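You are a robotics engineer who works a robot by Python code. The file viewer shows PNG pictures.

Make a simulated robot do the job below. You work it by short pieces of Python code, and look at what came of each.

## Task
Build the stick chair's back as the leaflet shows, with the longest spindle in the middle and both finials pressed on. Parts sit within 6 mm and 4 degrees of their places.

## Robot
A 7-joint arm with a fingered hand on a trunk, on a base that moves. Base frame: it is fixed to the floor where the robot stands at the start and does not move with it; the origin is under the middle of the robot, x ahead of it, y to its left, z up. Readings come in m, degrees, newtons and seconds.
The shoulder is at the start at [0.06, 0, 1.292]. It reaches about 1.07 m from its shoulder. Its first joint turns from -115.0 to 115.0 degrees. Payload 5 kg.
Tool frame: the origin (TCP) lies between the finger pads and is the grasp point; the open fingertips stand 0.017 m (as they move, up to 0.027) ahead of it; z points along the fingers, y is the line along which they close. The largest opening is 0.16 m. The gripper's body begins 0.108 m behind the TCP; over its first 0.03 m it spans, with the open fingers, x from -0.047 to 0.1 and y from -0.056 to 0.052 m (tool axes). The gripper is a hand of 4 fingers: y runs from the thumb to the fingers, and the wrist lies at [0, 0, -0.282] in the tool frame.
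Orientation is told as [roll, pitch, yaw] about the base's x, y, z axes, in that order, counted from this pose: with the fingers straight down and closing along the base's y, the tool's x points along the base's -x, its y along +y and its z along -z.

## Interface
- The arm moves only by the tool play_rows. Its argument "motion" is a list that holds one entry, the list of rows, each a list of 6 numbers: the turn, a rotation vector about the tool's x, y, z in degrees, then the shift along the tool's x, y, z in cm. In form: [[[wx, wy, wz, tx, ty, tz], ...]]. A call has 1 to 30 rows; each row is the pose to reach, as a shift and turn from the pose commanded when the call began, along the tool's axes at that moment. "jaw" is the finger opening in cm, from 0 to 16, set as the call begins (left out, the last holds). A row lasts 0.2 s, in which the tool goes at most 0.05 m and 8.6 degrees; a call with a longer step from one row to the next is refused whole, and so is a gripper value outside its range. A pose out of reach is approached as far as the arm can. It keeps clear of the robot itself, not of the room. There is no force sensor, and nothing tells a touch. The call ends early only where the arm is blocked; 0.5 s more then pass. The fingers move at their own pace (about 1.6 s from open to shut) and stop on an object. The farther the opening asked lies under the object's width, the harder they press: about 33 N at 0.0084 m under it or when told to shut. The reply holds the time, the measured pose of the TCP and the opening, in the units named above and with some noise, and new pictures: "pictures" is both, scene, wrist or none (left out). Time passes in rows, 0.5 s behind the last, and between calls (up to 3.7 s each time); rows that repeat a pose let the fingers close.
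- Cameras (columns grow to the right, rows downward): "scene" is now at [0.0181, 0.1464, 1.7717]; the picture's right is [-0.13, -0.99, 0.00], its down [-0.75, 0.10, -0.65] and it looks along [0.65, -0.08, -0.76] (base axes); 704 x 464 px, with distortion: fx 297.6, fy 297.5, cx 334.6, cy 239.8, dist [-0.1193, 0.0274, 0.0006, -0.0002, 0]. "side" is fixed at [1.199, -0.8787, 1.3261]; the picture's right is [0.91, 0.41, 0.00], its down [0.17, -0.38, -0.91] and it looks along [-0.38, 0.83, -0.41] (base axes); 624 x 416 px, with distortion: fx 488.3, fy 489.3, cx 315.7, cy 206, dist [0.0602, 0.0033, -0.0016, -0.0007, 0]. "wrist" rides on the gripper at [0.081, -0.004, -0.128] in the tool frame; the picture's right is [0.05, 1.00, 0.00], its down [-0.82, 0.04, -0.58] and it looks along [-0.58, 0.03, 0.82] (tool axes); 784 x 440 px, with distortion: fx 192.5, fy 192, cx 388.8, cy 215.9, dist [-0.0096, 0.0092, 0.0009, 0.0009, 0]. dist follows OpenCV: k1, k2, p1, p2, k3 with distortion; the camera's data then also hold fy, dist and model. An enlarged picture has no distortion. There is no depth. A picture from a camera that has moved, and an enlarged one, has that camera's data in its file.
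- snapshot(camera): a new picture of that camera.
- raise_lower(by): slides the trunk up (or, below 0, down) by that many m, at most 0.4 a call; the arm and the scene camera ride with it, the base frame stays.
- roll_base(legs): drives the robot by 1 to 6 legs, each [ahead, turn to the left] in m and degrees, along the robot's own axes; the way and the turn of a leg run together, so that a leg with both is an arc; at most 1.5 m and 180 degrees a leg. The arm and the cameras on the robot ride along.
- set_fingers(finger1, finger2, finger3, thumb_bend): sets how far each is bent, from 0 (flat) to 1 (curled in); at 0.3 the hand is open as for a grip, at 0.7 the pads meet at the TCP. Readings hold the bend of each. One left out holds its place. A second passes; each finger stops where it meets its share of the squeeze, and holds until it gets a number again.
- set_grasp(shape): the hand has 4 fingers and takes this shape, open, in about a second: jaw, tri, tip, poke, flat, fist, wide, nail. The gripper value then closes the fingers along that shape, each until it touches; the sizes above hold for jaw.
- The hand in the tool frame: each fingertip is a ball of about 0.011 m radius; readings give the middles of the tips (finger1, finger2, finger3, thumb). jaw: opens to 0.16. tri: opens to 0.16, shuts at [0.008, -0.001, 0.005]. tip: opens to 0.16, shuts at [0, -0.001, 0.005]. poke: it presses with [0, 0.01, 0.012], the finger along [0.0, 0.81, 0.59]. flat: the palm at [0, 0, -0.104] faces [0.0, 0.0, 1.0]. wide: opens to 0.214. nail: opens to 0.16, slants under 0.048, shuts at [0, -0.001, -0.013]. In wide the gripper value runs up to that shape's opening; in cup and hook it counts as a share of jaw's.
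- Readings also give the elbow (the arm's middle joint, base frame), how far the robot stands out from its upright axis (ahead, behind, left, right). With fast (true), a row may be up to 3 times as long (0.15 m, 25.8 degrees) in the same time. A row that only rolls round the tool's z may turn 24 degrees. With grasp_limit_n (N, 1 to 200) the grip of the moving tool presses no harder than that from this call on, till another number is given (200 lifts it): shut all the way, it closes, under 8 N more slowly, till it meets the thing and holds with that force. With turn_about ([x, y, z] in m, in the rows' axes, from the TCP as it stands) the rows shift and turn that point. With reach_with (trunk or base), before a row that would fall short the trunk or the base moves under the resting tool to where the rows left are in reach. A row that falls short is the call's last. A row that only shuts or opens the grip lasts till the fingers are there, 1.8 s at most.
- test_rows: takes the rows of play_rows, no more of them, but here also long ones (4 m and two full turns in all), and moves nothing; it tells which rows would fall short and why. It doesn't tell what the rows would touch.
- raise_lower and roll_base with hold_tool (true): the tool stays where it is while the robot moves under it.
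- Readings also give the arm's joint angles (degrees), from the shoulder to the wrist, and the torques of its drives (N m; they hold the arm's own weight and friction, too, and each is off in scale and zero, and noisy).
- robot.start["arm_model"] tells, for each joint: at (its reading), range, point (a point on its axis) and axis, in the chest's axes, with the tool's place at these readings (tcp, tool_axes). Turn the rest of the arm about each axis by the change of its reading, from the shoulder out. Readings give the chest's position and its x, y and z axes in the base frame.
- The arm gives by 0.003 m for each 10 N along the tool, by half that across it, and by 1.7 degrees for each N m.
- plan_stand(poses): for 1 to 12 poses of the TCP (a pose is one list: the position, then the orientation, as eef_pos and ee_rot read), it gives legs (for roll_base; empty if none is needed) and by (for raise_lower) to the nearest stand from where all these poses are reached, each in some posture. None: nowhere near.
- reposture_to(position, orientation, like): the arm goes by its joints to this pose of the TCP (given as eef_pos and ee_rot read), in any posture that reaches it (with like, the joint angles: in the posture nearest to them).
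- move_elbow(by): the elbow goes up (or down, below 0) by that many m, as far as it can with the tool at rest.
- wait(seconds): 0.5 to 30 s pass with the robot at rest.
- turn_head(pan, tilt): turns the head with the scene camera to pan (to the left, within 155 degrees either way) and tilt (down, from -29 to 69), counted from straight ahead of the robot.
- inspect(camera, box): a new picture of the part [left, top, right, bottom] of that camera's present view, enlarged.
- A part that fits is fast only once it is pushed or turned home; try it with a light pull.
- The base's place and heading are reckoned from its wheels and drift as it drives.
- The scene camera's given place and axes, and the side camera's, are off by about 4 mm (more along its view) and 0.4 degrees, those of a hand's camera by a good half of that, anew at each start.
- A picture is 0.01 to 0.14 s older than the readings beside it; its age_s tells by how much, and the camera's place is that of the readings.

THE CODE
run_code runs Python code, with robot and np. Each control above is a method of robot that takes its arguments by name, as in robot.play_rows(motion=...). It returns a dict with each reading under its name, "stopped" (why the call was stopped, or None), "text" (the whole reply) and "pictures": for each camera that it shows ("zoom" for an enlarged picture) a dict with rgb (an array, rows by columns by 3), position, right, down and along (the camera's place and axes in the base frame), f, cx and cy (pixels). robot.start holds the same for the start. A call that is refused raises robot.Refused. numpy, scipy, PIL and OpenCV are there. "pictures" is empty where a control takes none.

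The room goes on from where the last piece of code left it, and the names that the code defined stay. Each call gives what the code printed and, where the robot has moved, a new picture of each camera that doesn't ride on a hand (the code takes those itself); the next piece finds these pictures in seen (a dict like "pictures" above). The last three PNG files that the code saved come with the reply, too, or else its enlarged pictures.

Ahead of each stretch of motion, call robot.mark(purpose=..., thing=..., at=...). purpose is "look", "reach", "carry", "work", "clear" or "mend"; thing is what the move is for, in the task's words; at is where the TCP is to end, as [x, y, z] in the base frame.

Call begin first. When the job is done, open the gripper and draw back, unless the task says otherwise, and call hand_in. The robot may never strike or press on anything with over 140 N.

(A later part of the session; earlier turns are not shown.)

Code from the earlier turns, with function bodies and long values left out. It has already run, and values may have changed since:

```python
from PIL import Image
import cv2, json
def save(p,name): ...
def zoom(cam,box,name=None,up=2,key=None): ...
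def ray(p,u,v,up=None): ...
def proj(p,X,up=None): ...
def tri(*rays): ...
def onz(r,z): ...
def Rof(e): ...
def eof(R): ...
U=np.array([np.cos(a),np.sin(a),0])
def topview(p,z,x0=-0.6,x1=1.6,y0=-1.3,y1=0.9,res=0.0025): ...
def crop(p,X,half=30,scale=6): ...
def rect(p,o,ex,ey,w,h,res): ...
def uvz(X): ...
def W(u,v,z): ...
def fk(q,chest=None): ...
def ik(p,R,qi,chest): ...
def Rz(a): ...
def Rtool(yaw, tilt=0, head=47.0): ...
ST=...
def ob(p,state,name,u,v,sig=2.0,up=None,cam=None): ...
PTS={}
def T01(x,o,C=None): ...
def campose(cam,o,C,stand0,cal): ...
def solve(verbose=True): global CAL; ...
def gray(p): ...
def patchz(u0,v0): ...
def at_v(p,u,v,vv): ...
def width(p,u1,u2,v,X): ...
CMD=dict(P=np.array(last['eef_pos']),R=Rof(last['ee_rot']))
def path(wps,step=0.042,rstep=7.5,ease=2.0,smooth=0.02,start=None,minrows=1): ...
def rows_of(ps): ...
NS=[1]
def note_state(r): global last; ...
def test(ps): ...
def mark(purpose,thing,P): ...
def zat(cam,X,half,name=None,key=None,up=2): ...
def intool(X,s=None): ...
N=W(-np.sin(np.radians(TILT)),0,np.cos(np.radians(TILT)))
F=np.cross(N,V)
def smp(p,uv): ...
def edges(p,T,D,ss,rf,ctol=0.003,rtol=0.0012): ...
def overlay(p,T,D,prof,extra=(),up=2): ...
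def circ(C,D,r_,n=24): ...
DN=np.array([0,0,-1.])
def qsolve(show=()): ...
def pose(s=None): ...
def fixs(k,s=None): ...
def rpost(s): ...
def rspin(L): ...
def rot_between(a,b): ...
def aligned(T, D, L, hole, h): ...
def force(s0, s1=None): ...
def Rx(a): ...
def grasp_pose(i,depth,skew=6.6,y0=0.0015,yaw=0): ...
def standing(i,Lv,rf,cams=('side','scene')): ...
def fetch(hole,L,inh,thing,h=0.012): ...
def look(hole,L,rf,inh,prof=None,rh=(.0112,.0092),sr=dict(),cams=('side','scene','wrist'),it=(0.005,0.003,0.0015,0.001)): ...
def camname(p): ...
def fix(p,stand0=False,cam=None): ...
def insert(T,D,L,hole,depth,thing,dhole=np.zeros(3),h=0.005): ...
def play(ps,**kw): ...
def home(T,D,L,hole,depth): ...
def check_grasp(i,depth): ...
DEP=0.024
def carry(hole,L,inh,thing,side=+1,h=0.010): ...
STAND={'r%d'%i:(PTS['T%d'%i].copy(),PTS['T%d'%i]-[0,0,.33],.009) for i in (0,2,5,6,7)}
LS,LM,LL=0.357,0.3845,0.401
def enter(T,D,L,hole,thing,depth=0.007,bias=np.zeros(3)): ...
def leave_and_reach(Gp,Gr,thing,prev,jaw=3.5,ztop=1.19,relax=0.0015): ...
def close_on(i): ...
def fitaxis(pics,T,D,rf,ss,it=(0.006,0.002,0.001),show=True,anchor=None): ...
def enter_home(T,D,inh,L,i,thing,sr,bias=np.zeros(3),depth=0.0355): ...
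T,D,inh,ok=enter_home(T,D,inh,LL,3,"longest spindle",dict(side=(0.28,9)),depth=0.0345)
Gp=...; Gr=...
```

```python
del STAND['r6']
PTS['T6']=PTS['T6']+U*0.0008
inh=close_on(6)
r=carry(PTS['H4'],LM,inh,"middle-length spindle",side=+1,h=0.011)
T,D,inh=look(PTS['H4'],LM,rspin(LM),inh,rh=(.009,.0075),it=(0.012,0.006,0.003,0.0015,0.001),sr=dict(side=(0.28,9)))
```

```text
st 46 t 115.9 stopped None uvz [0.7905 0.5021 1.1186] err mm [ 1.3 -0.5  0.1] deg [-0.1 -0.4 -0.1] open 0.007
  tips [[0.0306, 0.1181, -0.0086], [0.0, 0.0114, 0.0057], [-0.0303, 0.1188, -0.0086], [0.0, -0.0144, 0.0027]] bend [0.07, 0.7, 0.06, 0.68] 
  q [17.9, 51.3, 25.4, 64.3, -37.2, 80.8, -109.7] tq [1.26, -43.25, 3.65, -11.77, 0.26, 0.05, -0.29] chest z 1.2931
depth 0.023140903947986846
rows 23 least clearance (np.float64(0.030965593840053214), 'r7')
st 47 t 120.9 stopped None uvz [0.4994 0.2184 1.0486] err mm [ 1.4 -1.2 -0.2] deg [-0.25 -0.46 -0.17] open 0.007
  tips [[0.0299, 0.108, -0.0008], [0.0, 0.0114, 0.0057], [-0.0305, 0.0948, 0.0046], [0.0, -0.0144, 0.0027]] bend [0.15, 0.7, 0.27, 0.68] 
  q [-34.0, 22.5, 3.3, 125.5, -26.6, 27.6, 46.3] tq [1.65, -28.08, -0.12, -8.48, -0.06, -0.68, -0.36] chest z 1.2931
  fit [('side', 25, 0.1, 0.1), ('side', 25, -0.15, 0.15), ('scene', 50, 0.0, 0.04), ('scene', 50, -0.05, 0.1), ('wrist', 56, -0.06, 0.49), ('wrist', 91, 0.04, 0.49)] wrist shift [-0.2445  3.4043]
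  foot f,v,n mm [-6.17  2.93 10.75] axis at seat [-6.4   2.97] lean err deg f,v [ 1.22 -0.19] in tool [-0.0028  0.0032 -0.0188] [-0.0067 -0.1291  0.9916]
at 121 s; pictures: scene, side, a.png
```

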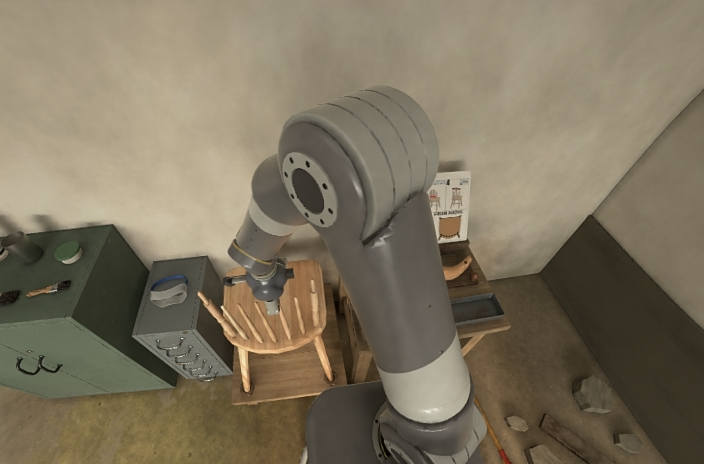

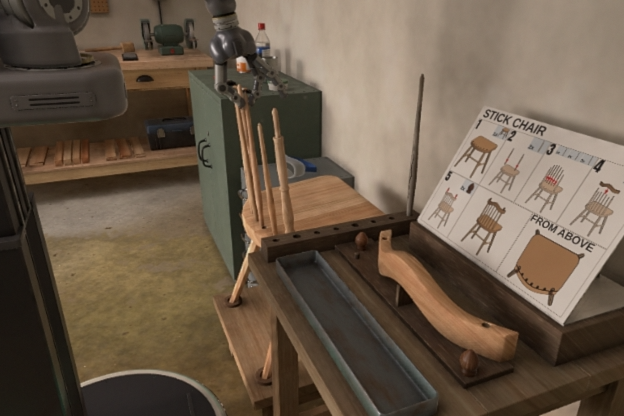

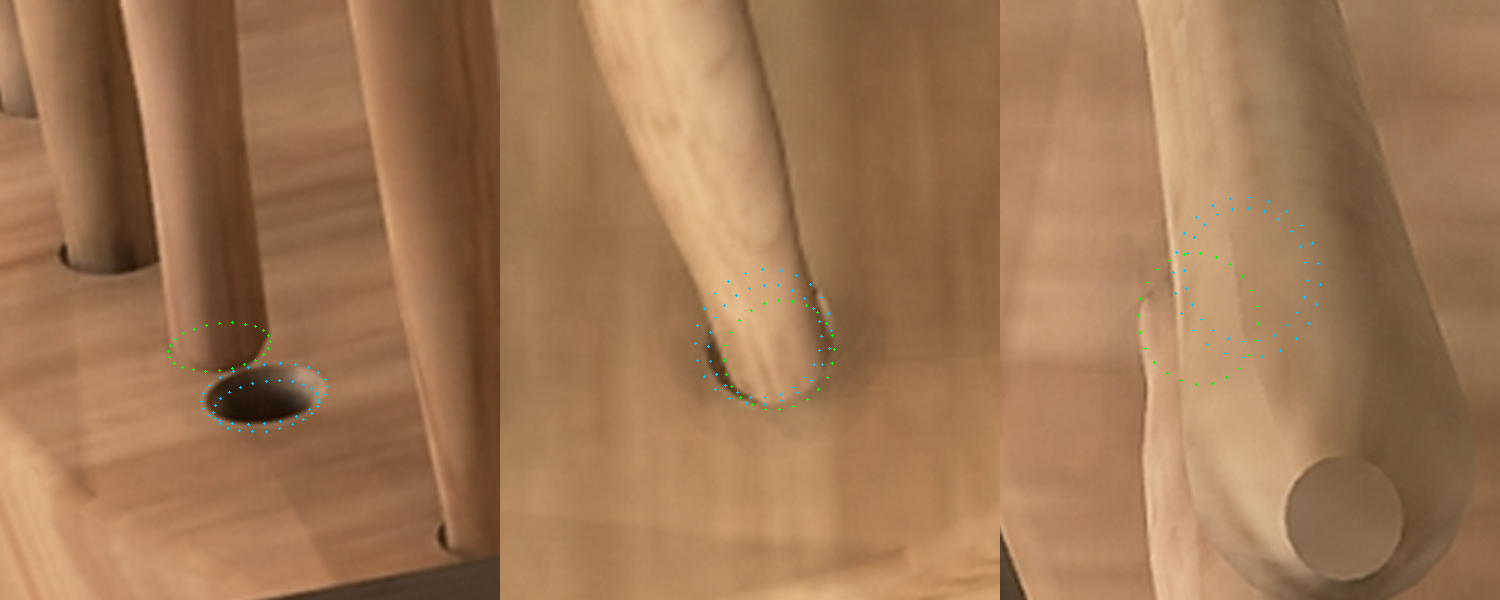

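```python
T,D,inh,ok=enter_home(T,D,inh,LM,4,"middle-length spindle",dict(side=(0.28,9),wrist=(0,0.15)),depth=0.0345,bias=-F*0.0002); print(ok)
```

```text
st 48 t 122.6 stopped None uvz [0.5057 0.217  1.0318] err mm [0.1 0.4 0.1] deg [-0.25 -0.46 -0.17] open 0.007
  tips [[0.0299, 0.108, -0.0008], [0.0, 0.0114, 0.0057], [-0.0305, 0.0948, 0.0046], [0.0, -0.0144, 0.0027]] bend [0.15, 0.7, 0.27, 0.68] 
  q [-33.4, 25.2, 3.6, 124.5, -28.1, 25.8, 48.6] tq [1.25, -28.75, -0.06, -8.14, -0.09, -0.77, -0.36] chest z 1.293
  give f,v,n mm [-1.2  1.6  0.4] dtq [-0.4  -0.67  0.06  0.34 -0.03 -0.09  0.  ]
  fit [('side', 24, 0.11, 0.11), ('side', 24, -0.24, 0.25), ('scene', 49, 0.09, 0.15), ('scene', 49, -0.05, 0.2), ('wrist', 2, -0.08, 0.08), ('wrist', 34, 0.01, 0.1)] wrist shift [-0.2043  1.8339]
  foot f,v,n mm [-0.28 -0.3  -6.58] axis at seat [-0.16 -0.29] lean err deg f,v [1.   0.07] in tool [-0.0027  0.0029 -0.0188] [-0.0021 -0.1254  0.9921]
st 49 t 124.1 stopped None uvz [0.5031 0.2157 1.0047] err mm [ 1.3 -0.5  1.3] deg [ 0.12 -0.06  0.13] open 0.0072
  tips [[0.0299, 0.108, -0.0008], [0.0, 0.0114, 0.0057], [-0.0305, 0.0948, 0.0046], [0.0, -0.0144, 0.0027]] bend [0.15, 0.7, 0.27, 0.68] 
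  q [-37.7, 28.3, -0.4, 125.8, -29.9, 19.4, 55.1] tq [1.05, -26.29, -0.55, -5.9, -0.09, -0.46, -0.34] chest z 1.2931
  give f,v,n mm [ 1.3 -0.8  1.1] dtq [-0.2   2.46 -0.49  2.24  0.    0.31  0.02]
  fit [('side', 17, 0.12, 0.21), ('side', 17, -0.19, 0.19), ('scene', 42, 0.07, 0.14), ('scene', 42, -0.09, 0.19), ('wrist', 4, -0.65, 0.65), ('wrist', 34, 0.02, 0.44)] wrist shift [-0.0447  4.6189]
  foot f,v,n mm [ -0.07  -0.1  -33.39] axis at seat [-0.04 -0.18] lean err deg f,v [ 0.05 -0.13] in tool [-0.0027  0.0022 -0.0189] [-0.0114 -0.1332  0.991 ]
True
at 124 s; pictures: scene, side, a.png
```

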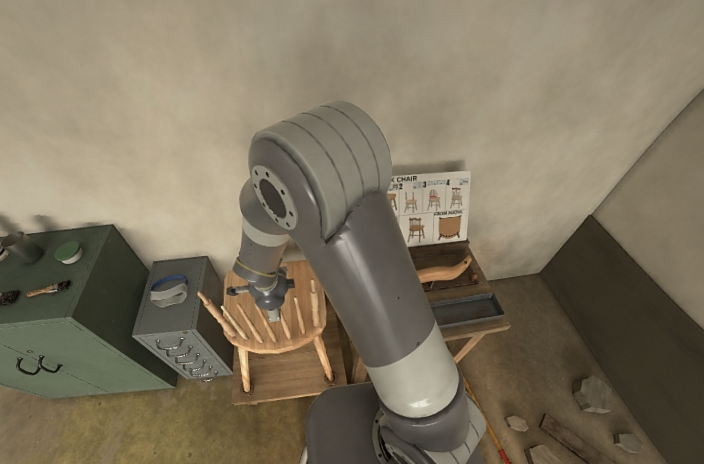

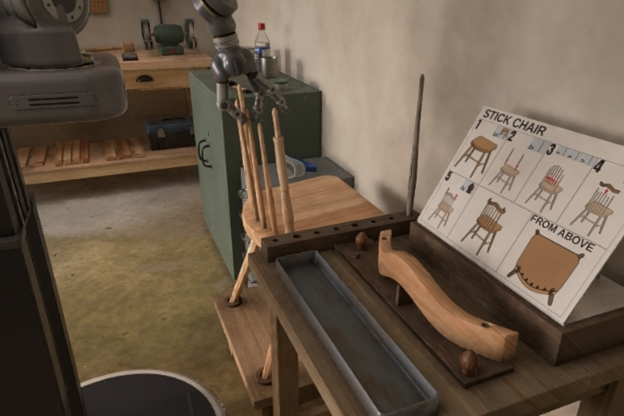

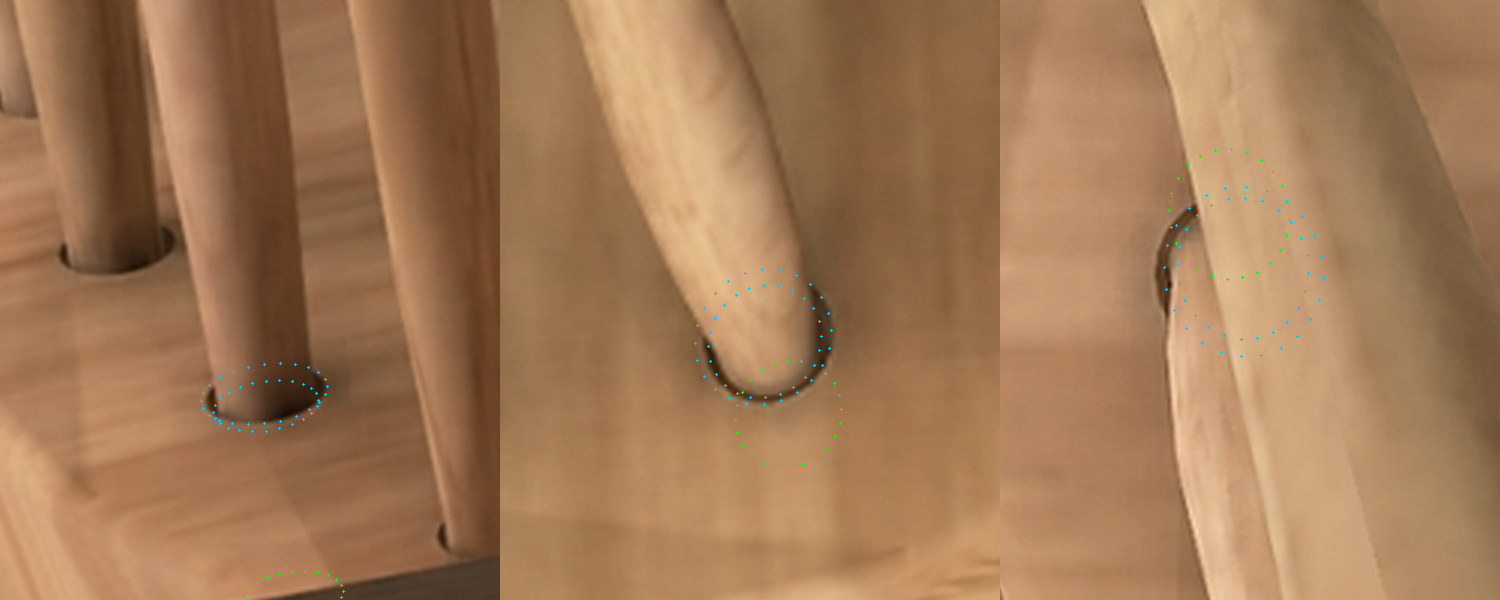

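```python
zoom('scene',[385,235,485,300],'a.png',key='c49r')
zoom('side',[368,222,528,372],'b.png',key='s49r')
zoom('side',[340,222,420,282],'c.png',key='s49f')
```

```text
at 124 s; pictures: a.png, b.png, c.png
```

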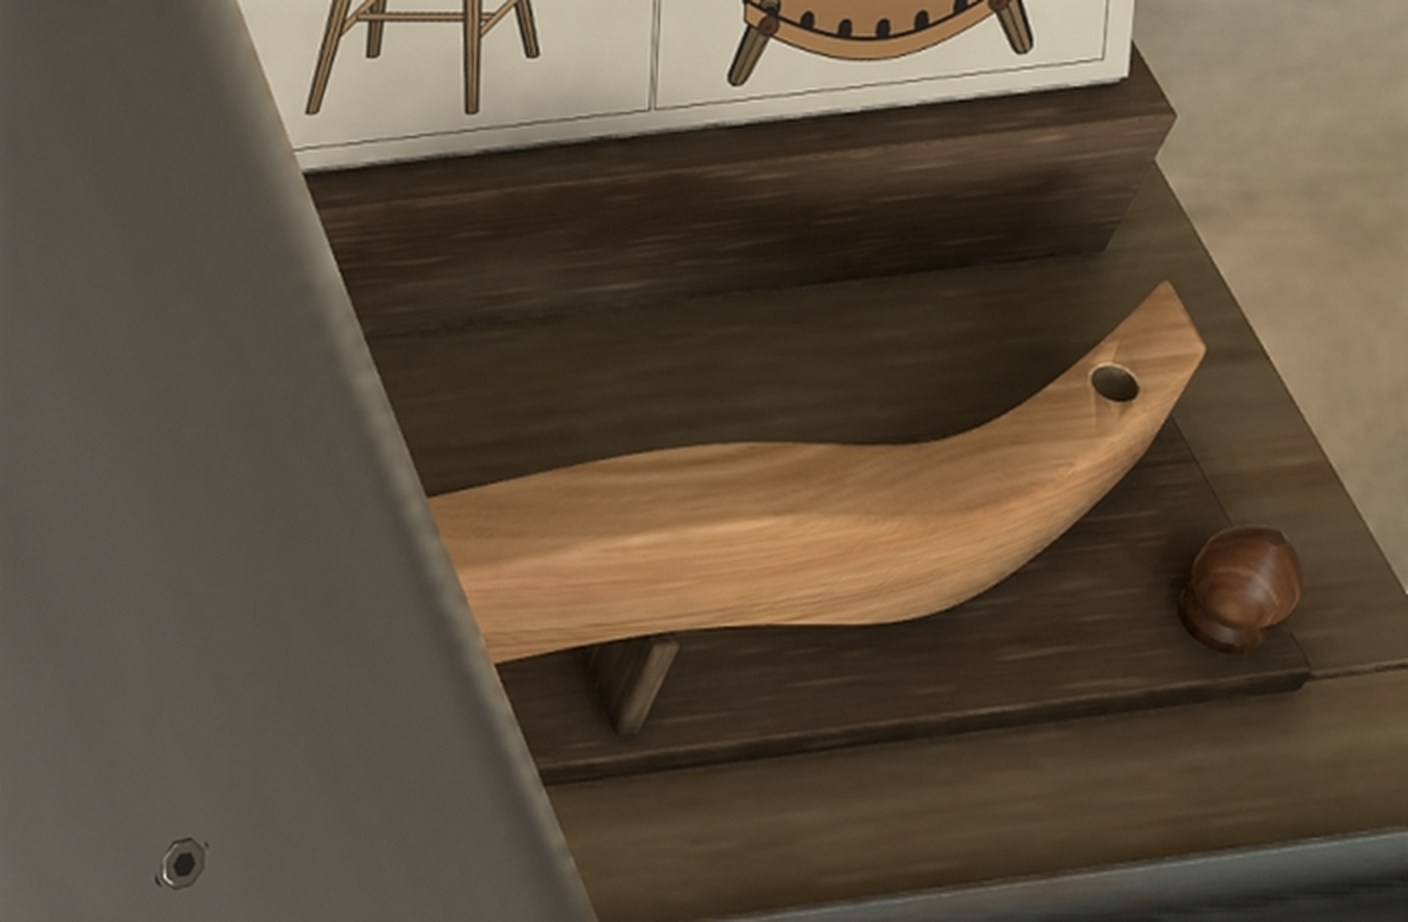

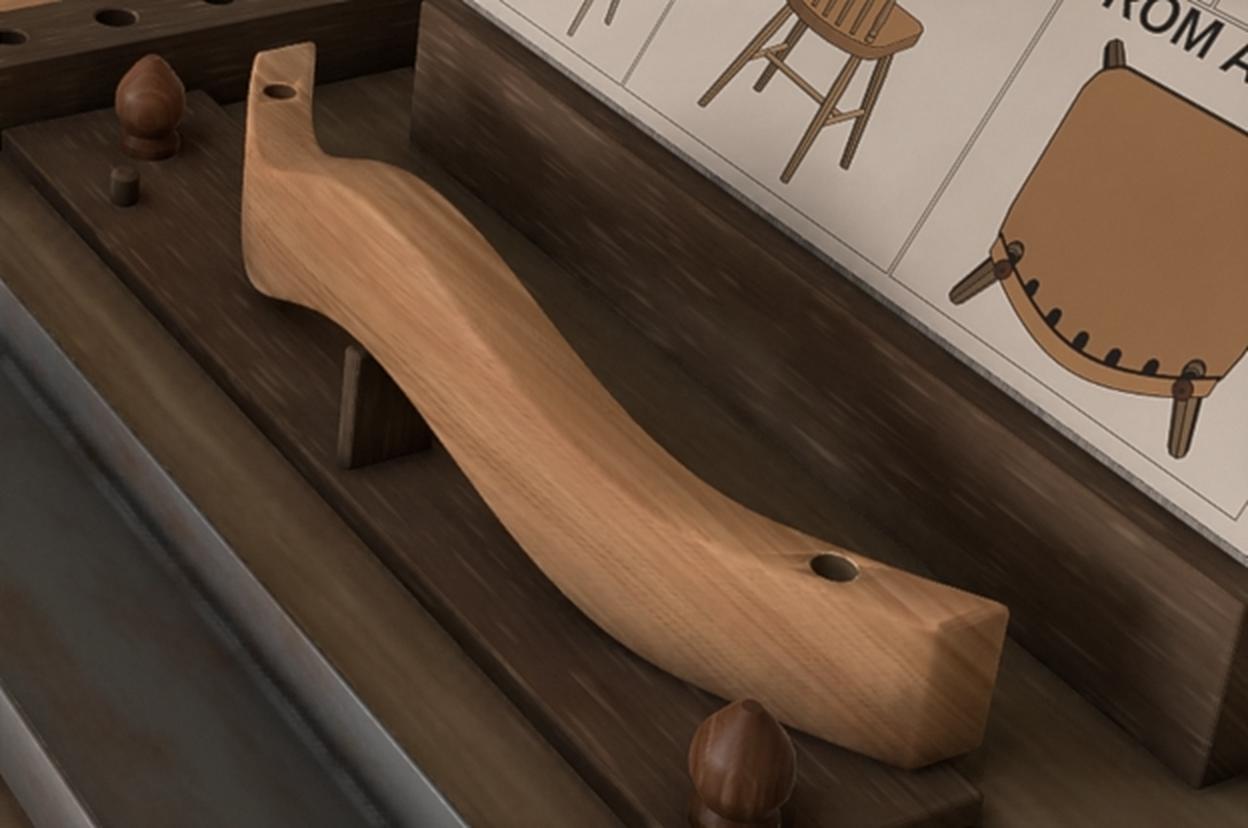

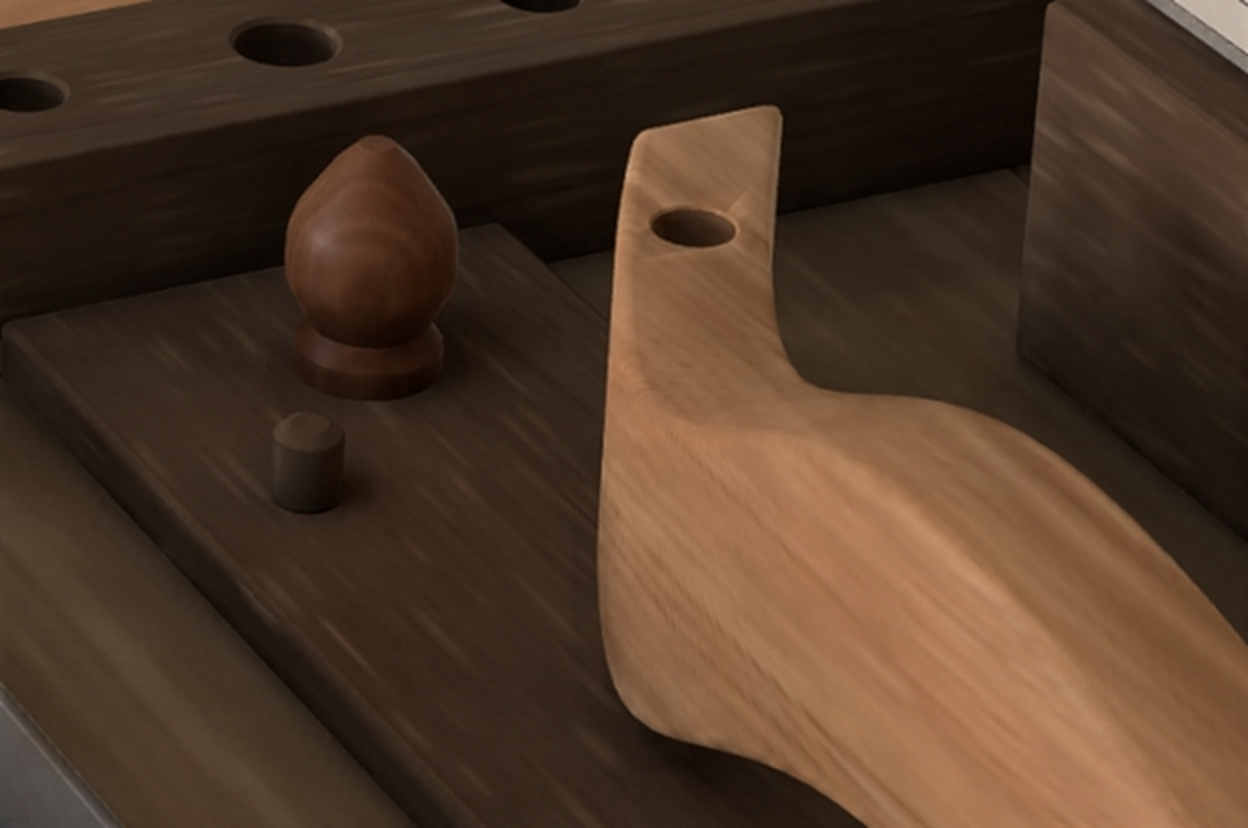

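```python
ob('c49r',49,'RA',1114,383);ob('c49r',49,'FA',1274,537,3);ob('s49r',49,'RA',834,568);ob('s49f',49,'RB',693,228);ob('s49f',49,'PEG',309,427);ob('s49r',49,'FA',746,703,3)
ob('c49r',49,'L1',1104,58);ob('c49r',49,'L2',653,109)
ob('s49f',49,'FB',377,143);ob('w39',39,'FB',561,232,3);ob('w39',39,'RB',416,288);ob('w39',39,'PEG',481,149,3);ob('w39',39,'T2',788,541);ob('w21',21,'FB',545,155,4);ob('w21',21,'T3',803,563);ob('w21',21,'T2',921,386)
ob('w1_b',1,'FA',297,167,4);ob('w1_b',1,'FB',1309,258,5)
qsolve(['RA','RB','FA','FB','PEG','H0','H6'])
def arch(x,A=0.0485,w=0.135): return A*np.cos(np.clip(np.abs(x)/w,0,1)*np.pi/2)**2
RM=dict(t=0.028,h=0.056,A=0.0485,w=0.135,At=0.0485,wt=0.135,half=0.2,sag=0.050)
def rail_curves(m=RM):
    x=np.linspace(-m['half'],m['half'],81); y=-m['sag']*(1-(x/0.1645)**2)
    zt=arch(x,m['At'],m['wt']); zb=arch(x,m['A'],m['w'])-m['h']
    return [np.c_[y+s*m['t']/2,x,z] for s in (-1,1) for z in (zt,zb)]      # f, v, n in the rail's frame
RO=(PTS['RA']+PTS['RB'])/2; rv=(PTS['RA']-PTS['RB']); print(np.linalg.norm(rv)); rv[2]=0; rv/=np.linalg.norm(rv); RAx=np.stack([np.cross([0,0,1.],rv),rv,[0,0,1.]],1); print(uvz(RO),uvz(RAx.T))
def draw(p,sets,up=2,cols=((0,255,0),(255,0,255),(0,200,255),(255,255,0),(255,80,80),(255,255,255))):
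    im=cv2.resize(p['rgb'],None,fx=up,fy=up,interpolation=cv2.INTER_CUBIC)
    for i,X in enumerate(sets):
        for u,v in proj(p,X,up):
            if abs(u)<5000 and abs(v)<5000: cv2.circle(im,(int(round(u)),int(round(v))),1,cols[i%len(cols)],-1)
    return im
cs=[RO+c@RAx.T for c in rail_curves()]
Image.fromarray(draw(fix('c49r'),cs)).save('a.png');Image.fromarray(draw(fix('s49r'),cs)).save('b.png');Image.fromarray(draw(fixs('w1_b',1),cs)).save('c.png')
```

```text
rms 0.6494950292540628 [('wrist', 1, 'FA', np.float64(3.0)), ('wrist', 1, 'FB', np.float64(2.6))]
FA [0.6419 0.9896 0.7972] [1.1 1.2 1.4]
FB [0.6708 0.5658 0.7963] [0.7 1.3 1.3]
H0 [0.5757 0.0005 0.678 ] [0.7 0.7 1.4]
H6 [0.577  0.3291 0.6782] [0.8 0.8 1.7]
PEG [0.6405 0.6024 0.7669] [0.6 0.8 1.1]
RA [0.6953 0.9611 0.8087] [1.  0.9 1.2]
RB [0.6934 0.6322 0.8087] [0.6 0.7 1. ]
0.3288092310819385
[0.6943 0.7967 0.8087] [[ 1.     -0.0058 -0.    ]
 [ 0.0058  1.      0.    ]
 [ 0.      0.      1.    ]]
at 124 s; pictures: a.png, b.png, c.png
```

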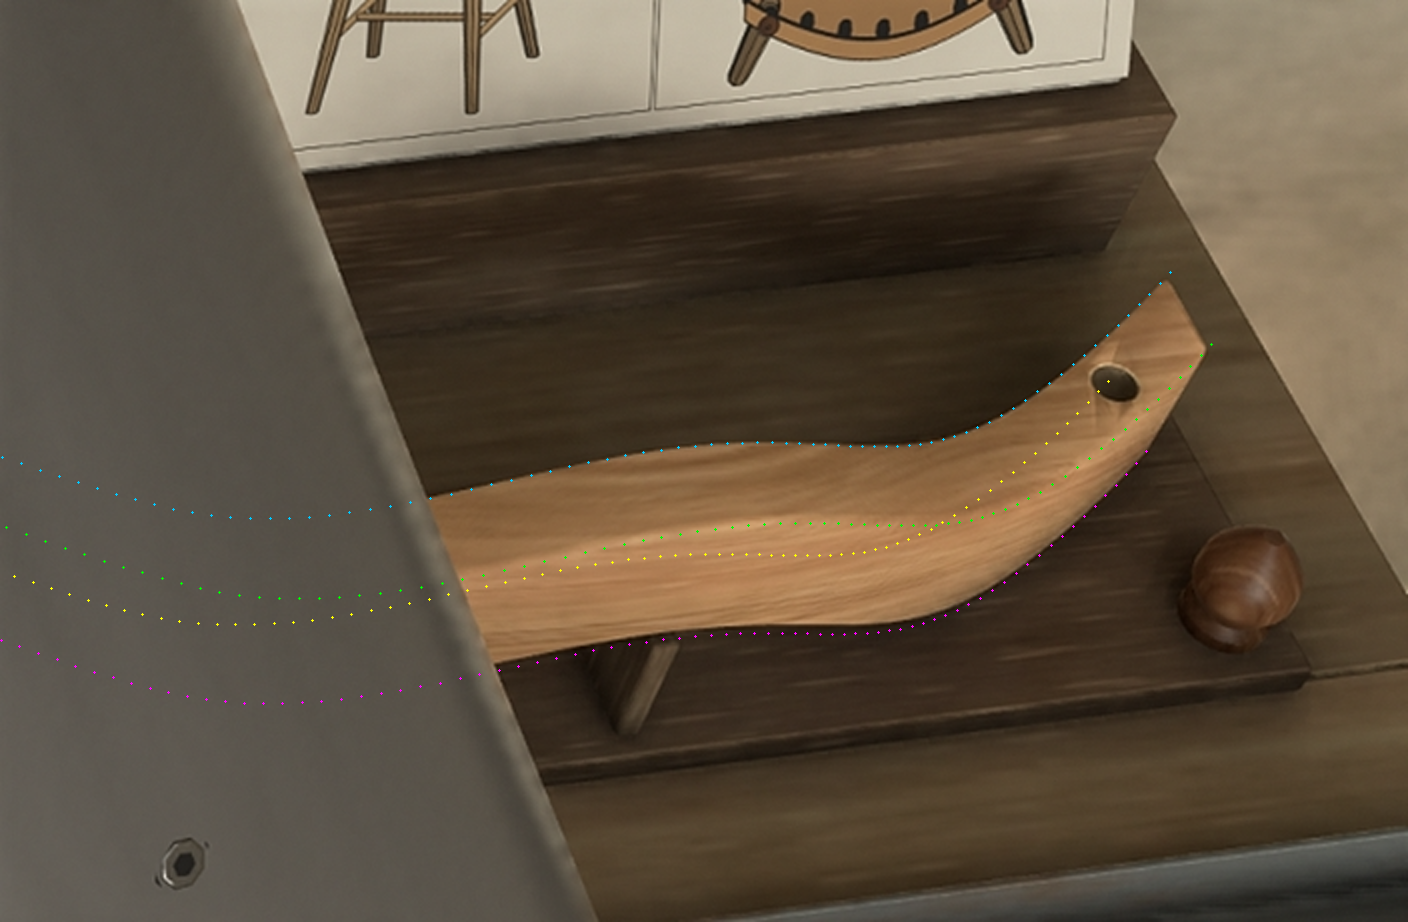

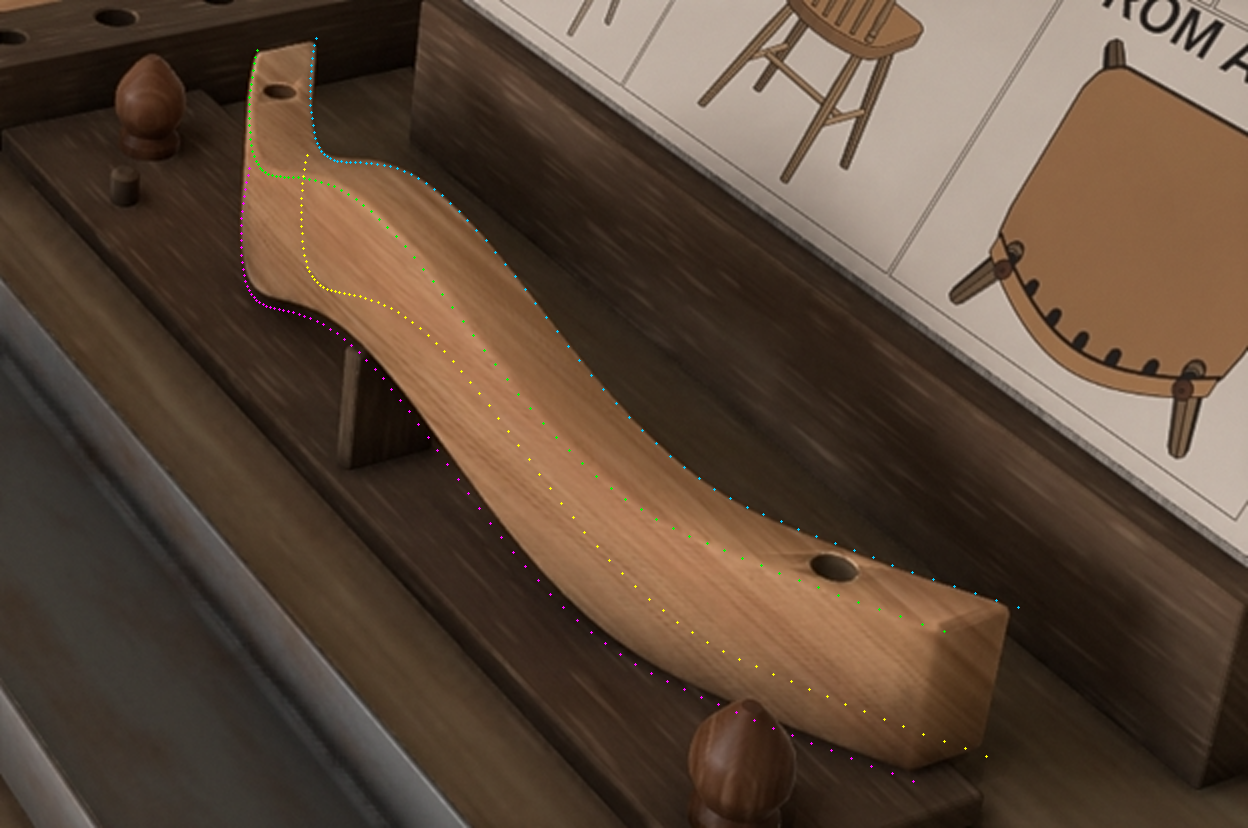

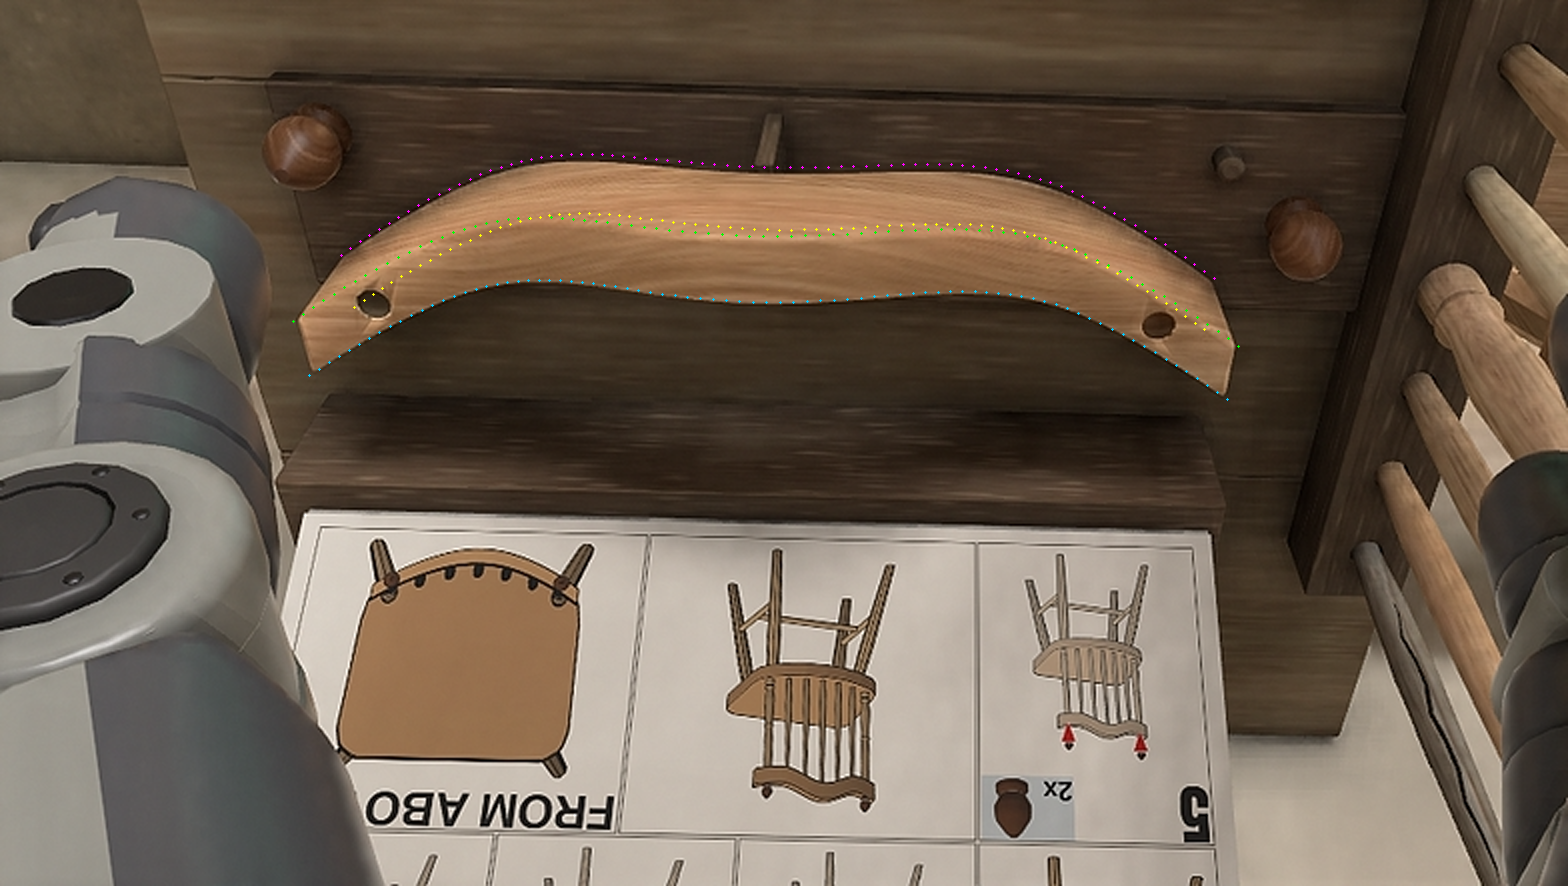

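```python
RM.update(half=0.198,h=0.054,t=0.0275)
P0=CMD['P'].copy(); R0_=CMD['R'].copy()
mark("clear","middle-length spindle",P0+N*0.115)
r=robot.set_grasp(shape='jaw'); note_state(r)
Gr=Rtool(-90,0,head=47-0.33)@Rx(-2.4); print(uvz(Gr.T))
Xg=RO+RAx@np.array([-0.050,0,0.0485-0.026]); Gp=Xg-Gr@np.array([0,0.0003,0.0052]); print(uvz(Gp))
mark("reach","crest rail",Gp)
ps=path([(P0+N*0.115,R0_,0.03),(W(0.56,0.40,1.125),Gr,0.042),(Gp+W(-0.005,-0.05,0.13),Gr,0.044),(Gp+[0,0,.07],Gr,0.032),(Gp,Gr,0.02)],ease=2.3)
t=test(ps); assert 'every row is in reach' in t['text']
r=play(ps,jaw=6.0)
k=NS[0]
zat('side',Xg,90,key='s%d'%k); zoom('wrist',[270,20,510,300],key='w%d'%k)
cs=[RO+c@RAx.T for c in rail_curves()]; P_,R_=pose(); tp=P_+ST[k]['tips']@R_.T
Image.fromarray(draw(fixs('s%d'%k),cs+[tp])).save('a.png'); Image.fromarray(draw(fixs('w%d'%k),cs+[tp,circ(PTS['RB'],DN,.007)])).save('b.png')
print(intool(Xg)*1000)
```

```text
st 50 t 125.0 stopped None uvz [0.5016 0.2159 1.0029] err mm [-0.2 -0.3 -0.5] deg [ 0.12 -0.06  0.13] open 0.1593
  tips [[0.0301, 0.0884, 0.0073], [0.0001, 0.0795, 0.0104], [-0.0296, 0.0914, 0.0067], [-0.0002, -0.0867, 0.0066]] bend [0.31, 0.35, 0.3, 0.32] 
  q [-37.8, 28.4, -0.5, 125.9, -29.9, 19.2, 55.2] tq [0.93, -29.15, -0.89, -7.1, -0.06, -0.72, -0.25] chest z 1.293
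[[ 0.0058 -1.      0.    ]
 [ 0.9991  0.0058  0.0419]
 [ 0.0419  0.0002 -0.9991]]
[0.6438 0.7969 0.8364]
26 every row is in reach
fingertips at the last pose, as now bent (base frame): [[1.061, 0.011, 0.833], [1.077, -0.015, 0.83], [1.106, -0.028, 0.835], [0.963, -0.136, 0.827]]
st 51 t 130.5 stopped None uvz [0.6433 0.7988 0.8362] err mm [-0.5  1.8 -0.2] deg [ 0.    0.   -0.07] open 0.0593
  tips [[0.0299, 0.0402, 0.0066], [0.0002, 0.0413, 0.0055], [-0.0299, 0.0406, 0.006], [0.0001, -0.0422, 0.0042]] bend [0.55, 0.55, 0.55, 0.55] 
  q [31.2, 65.4, 0.8, 79.8, -9.0, 38.0, -41.8] tq [1.4, -44.61, 0.29, -8.39, 0.12, -0.32, -0.31] chest z 1.293
[1.8379 0.8163 5.012 ]
at 131 s; pictures: scene, side, a.png, b.png
```

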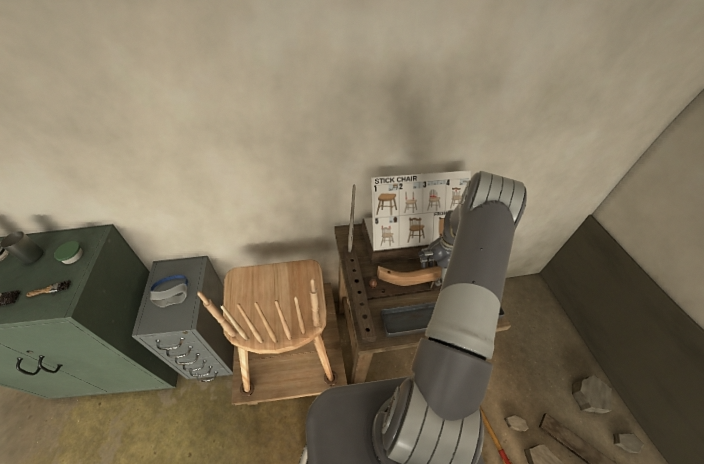

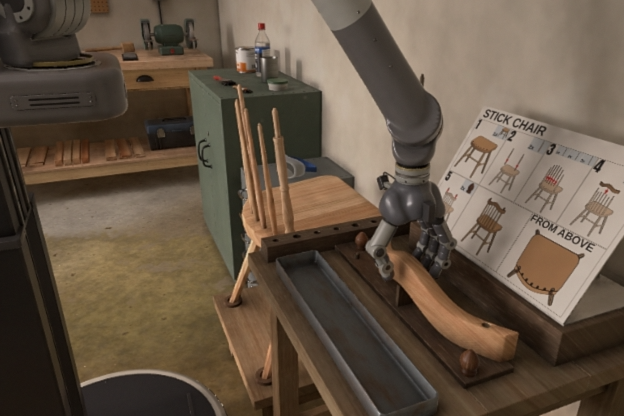

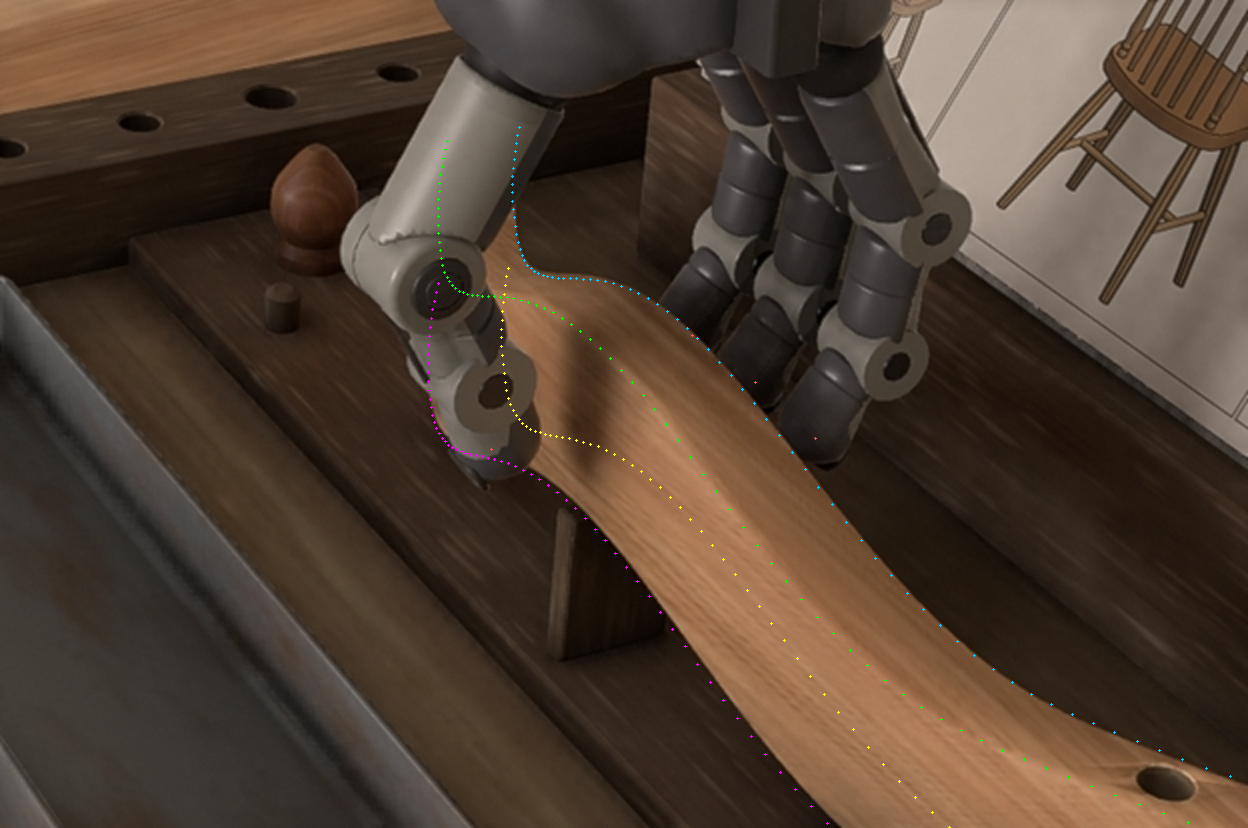

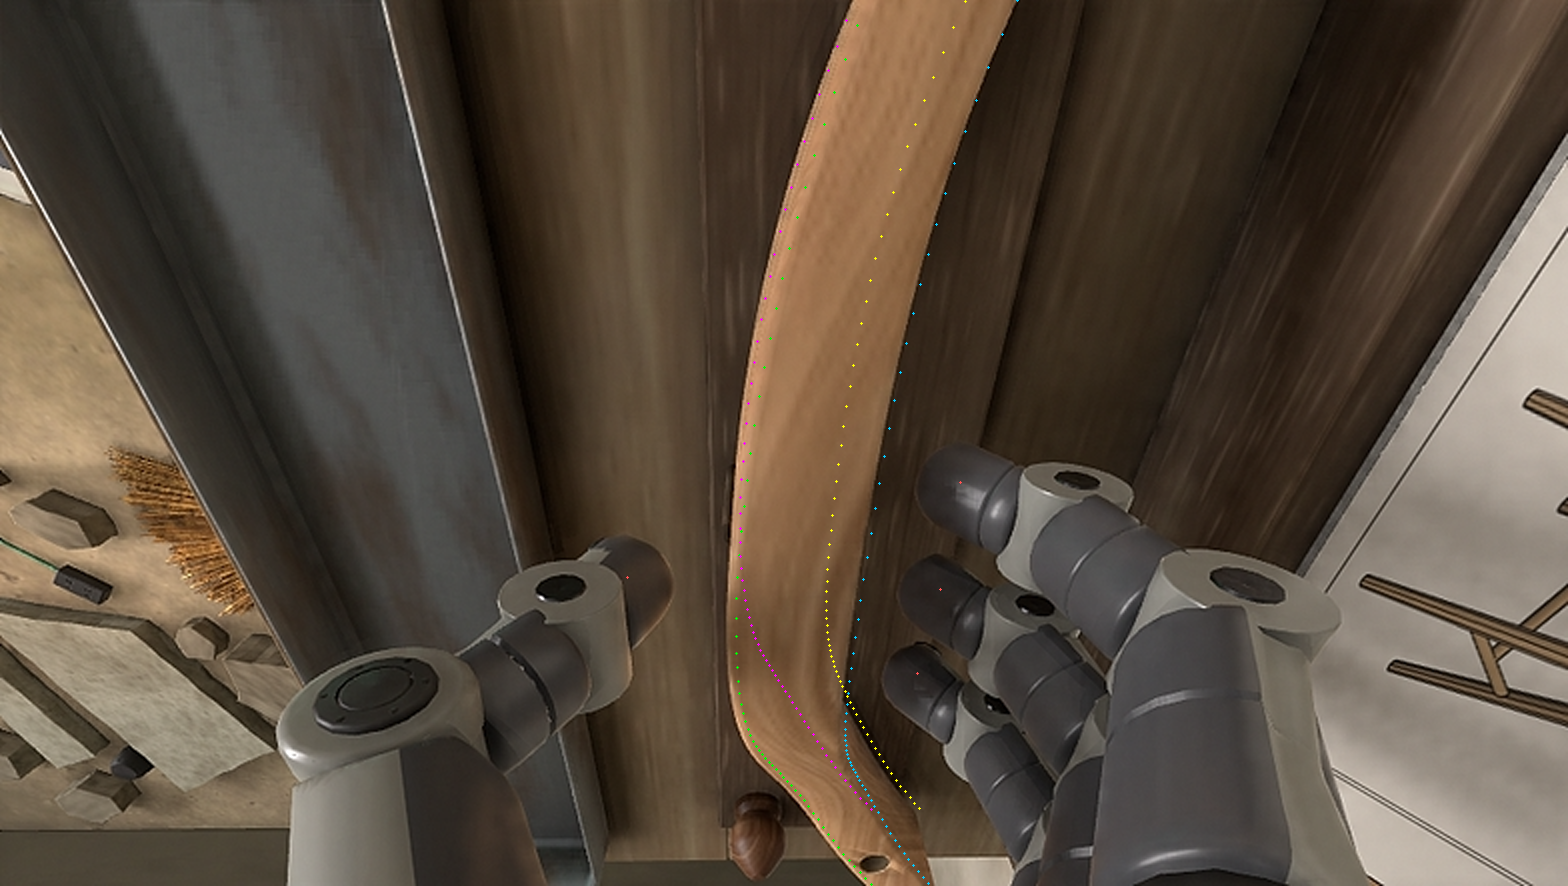

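```python
LV=[0.372,0.325,0.3525,0.369,0.3525,0.325,0.372]
zoom('side',[215,75,300,150],'a.png',key='s51t'); zoom('scene',[192,268,325,330],'b.png',key='c51t')
for i in range(7):
    X=PTS['H%d'%i]+N*LV[i]-F*0.004; print(i,proj(fix('s51t'),X)[0].round(),proj(fix('c51t'),X)[0].round())
zoom('scene',[192,280,265,330],'c.png',key='c51u')
```

```text
0 [423. 109.] [ 81. 389.]
1 [401. 340.] [330. 528.]
2 [376. 290.] [501. 518.]
3 [399. 272.] [691. 487.]
4 [492. 383.] [904. 468.]
5 [639. 532.] [1108.  430.]
6 [804. 367.] [1280.  248.]
at 131 s; pictures: a.png, b.png, c.png
```

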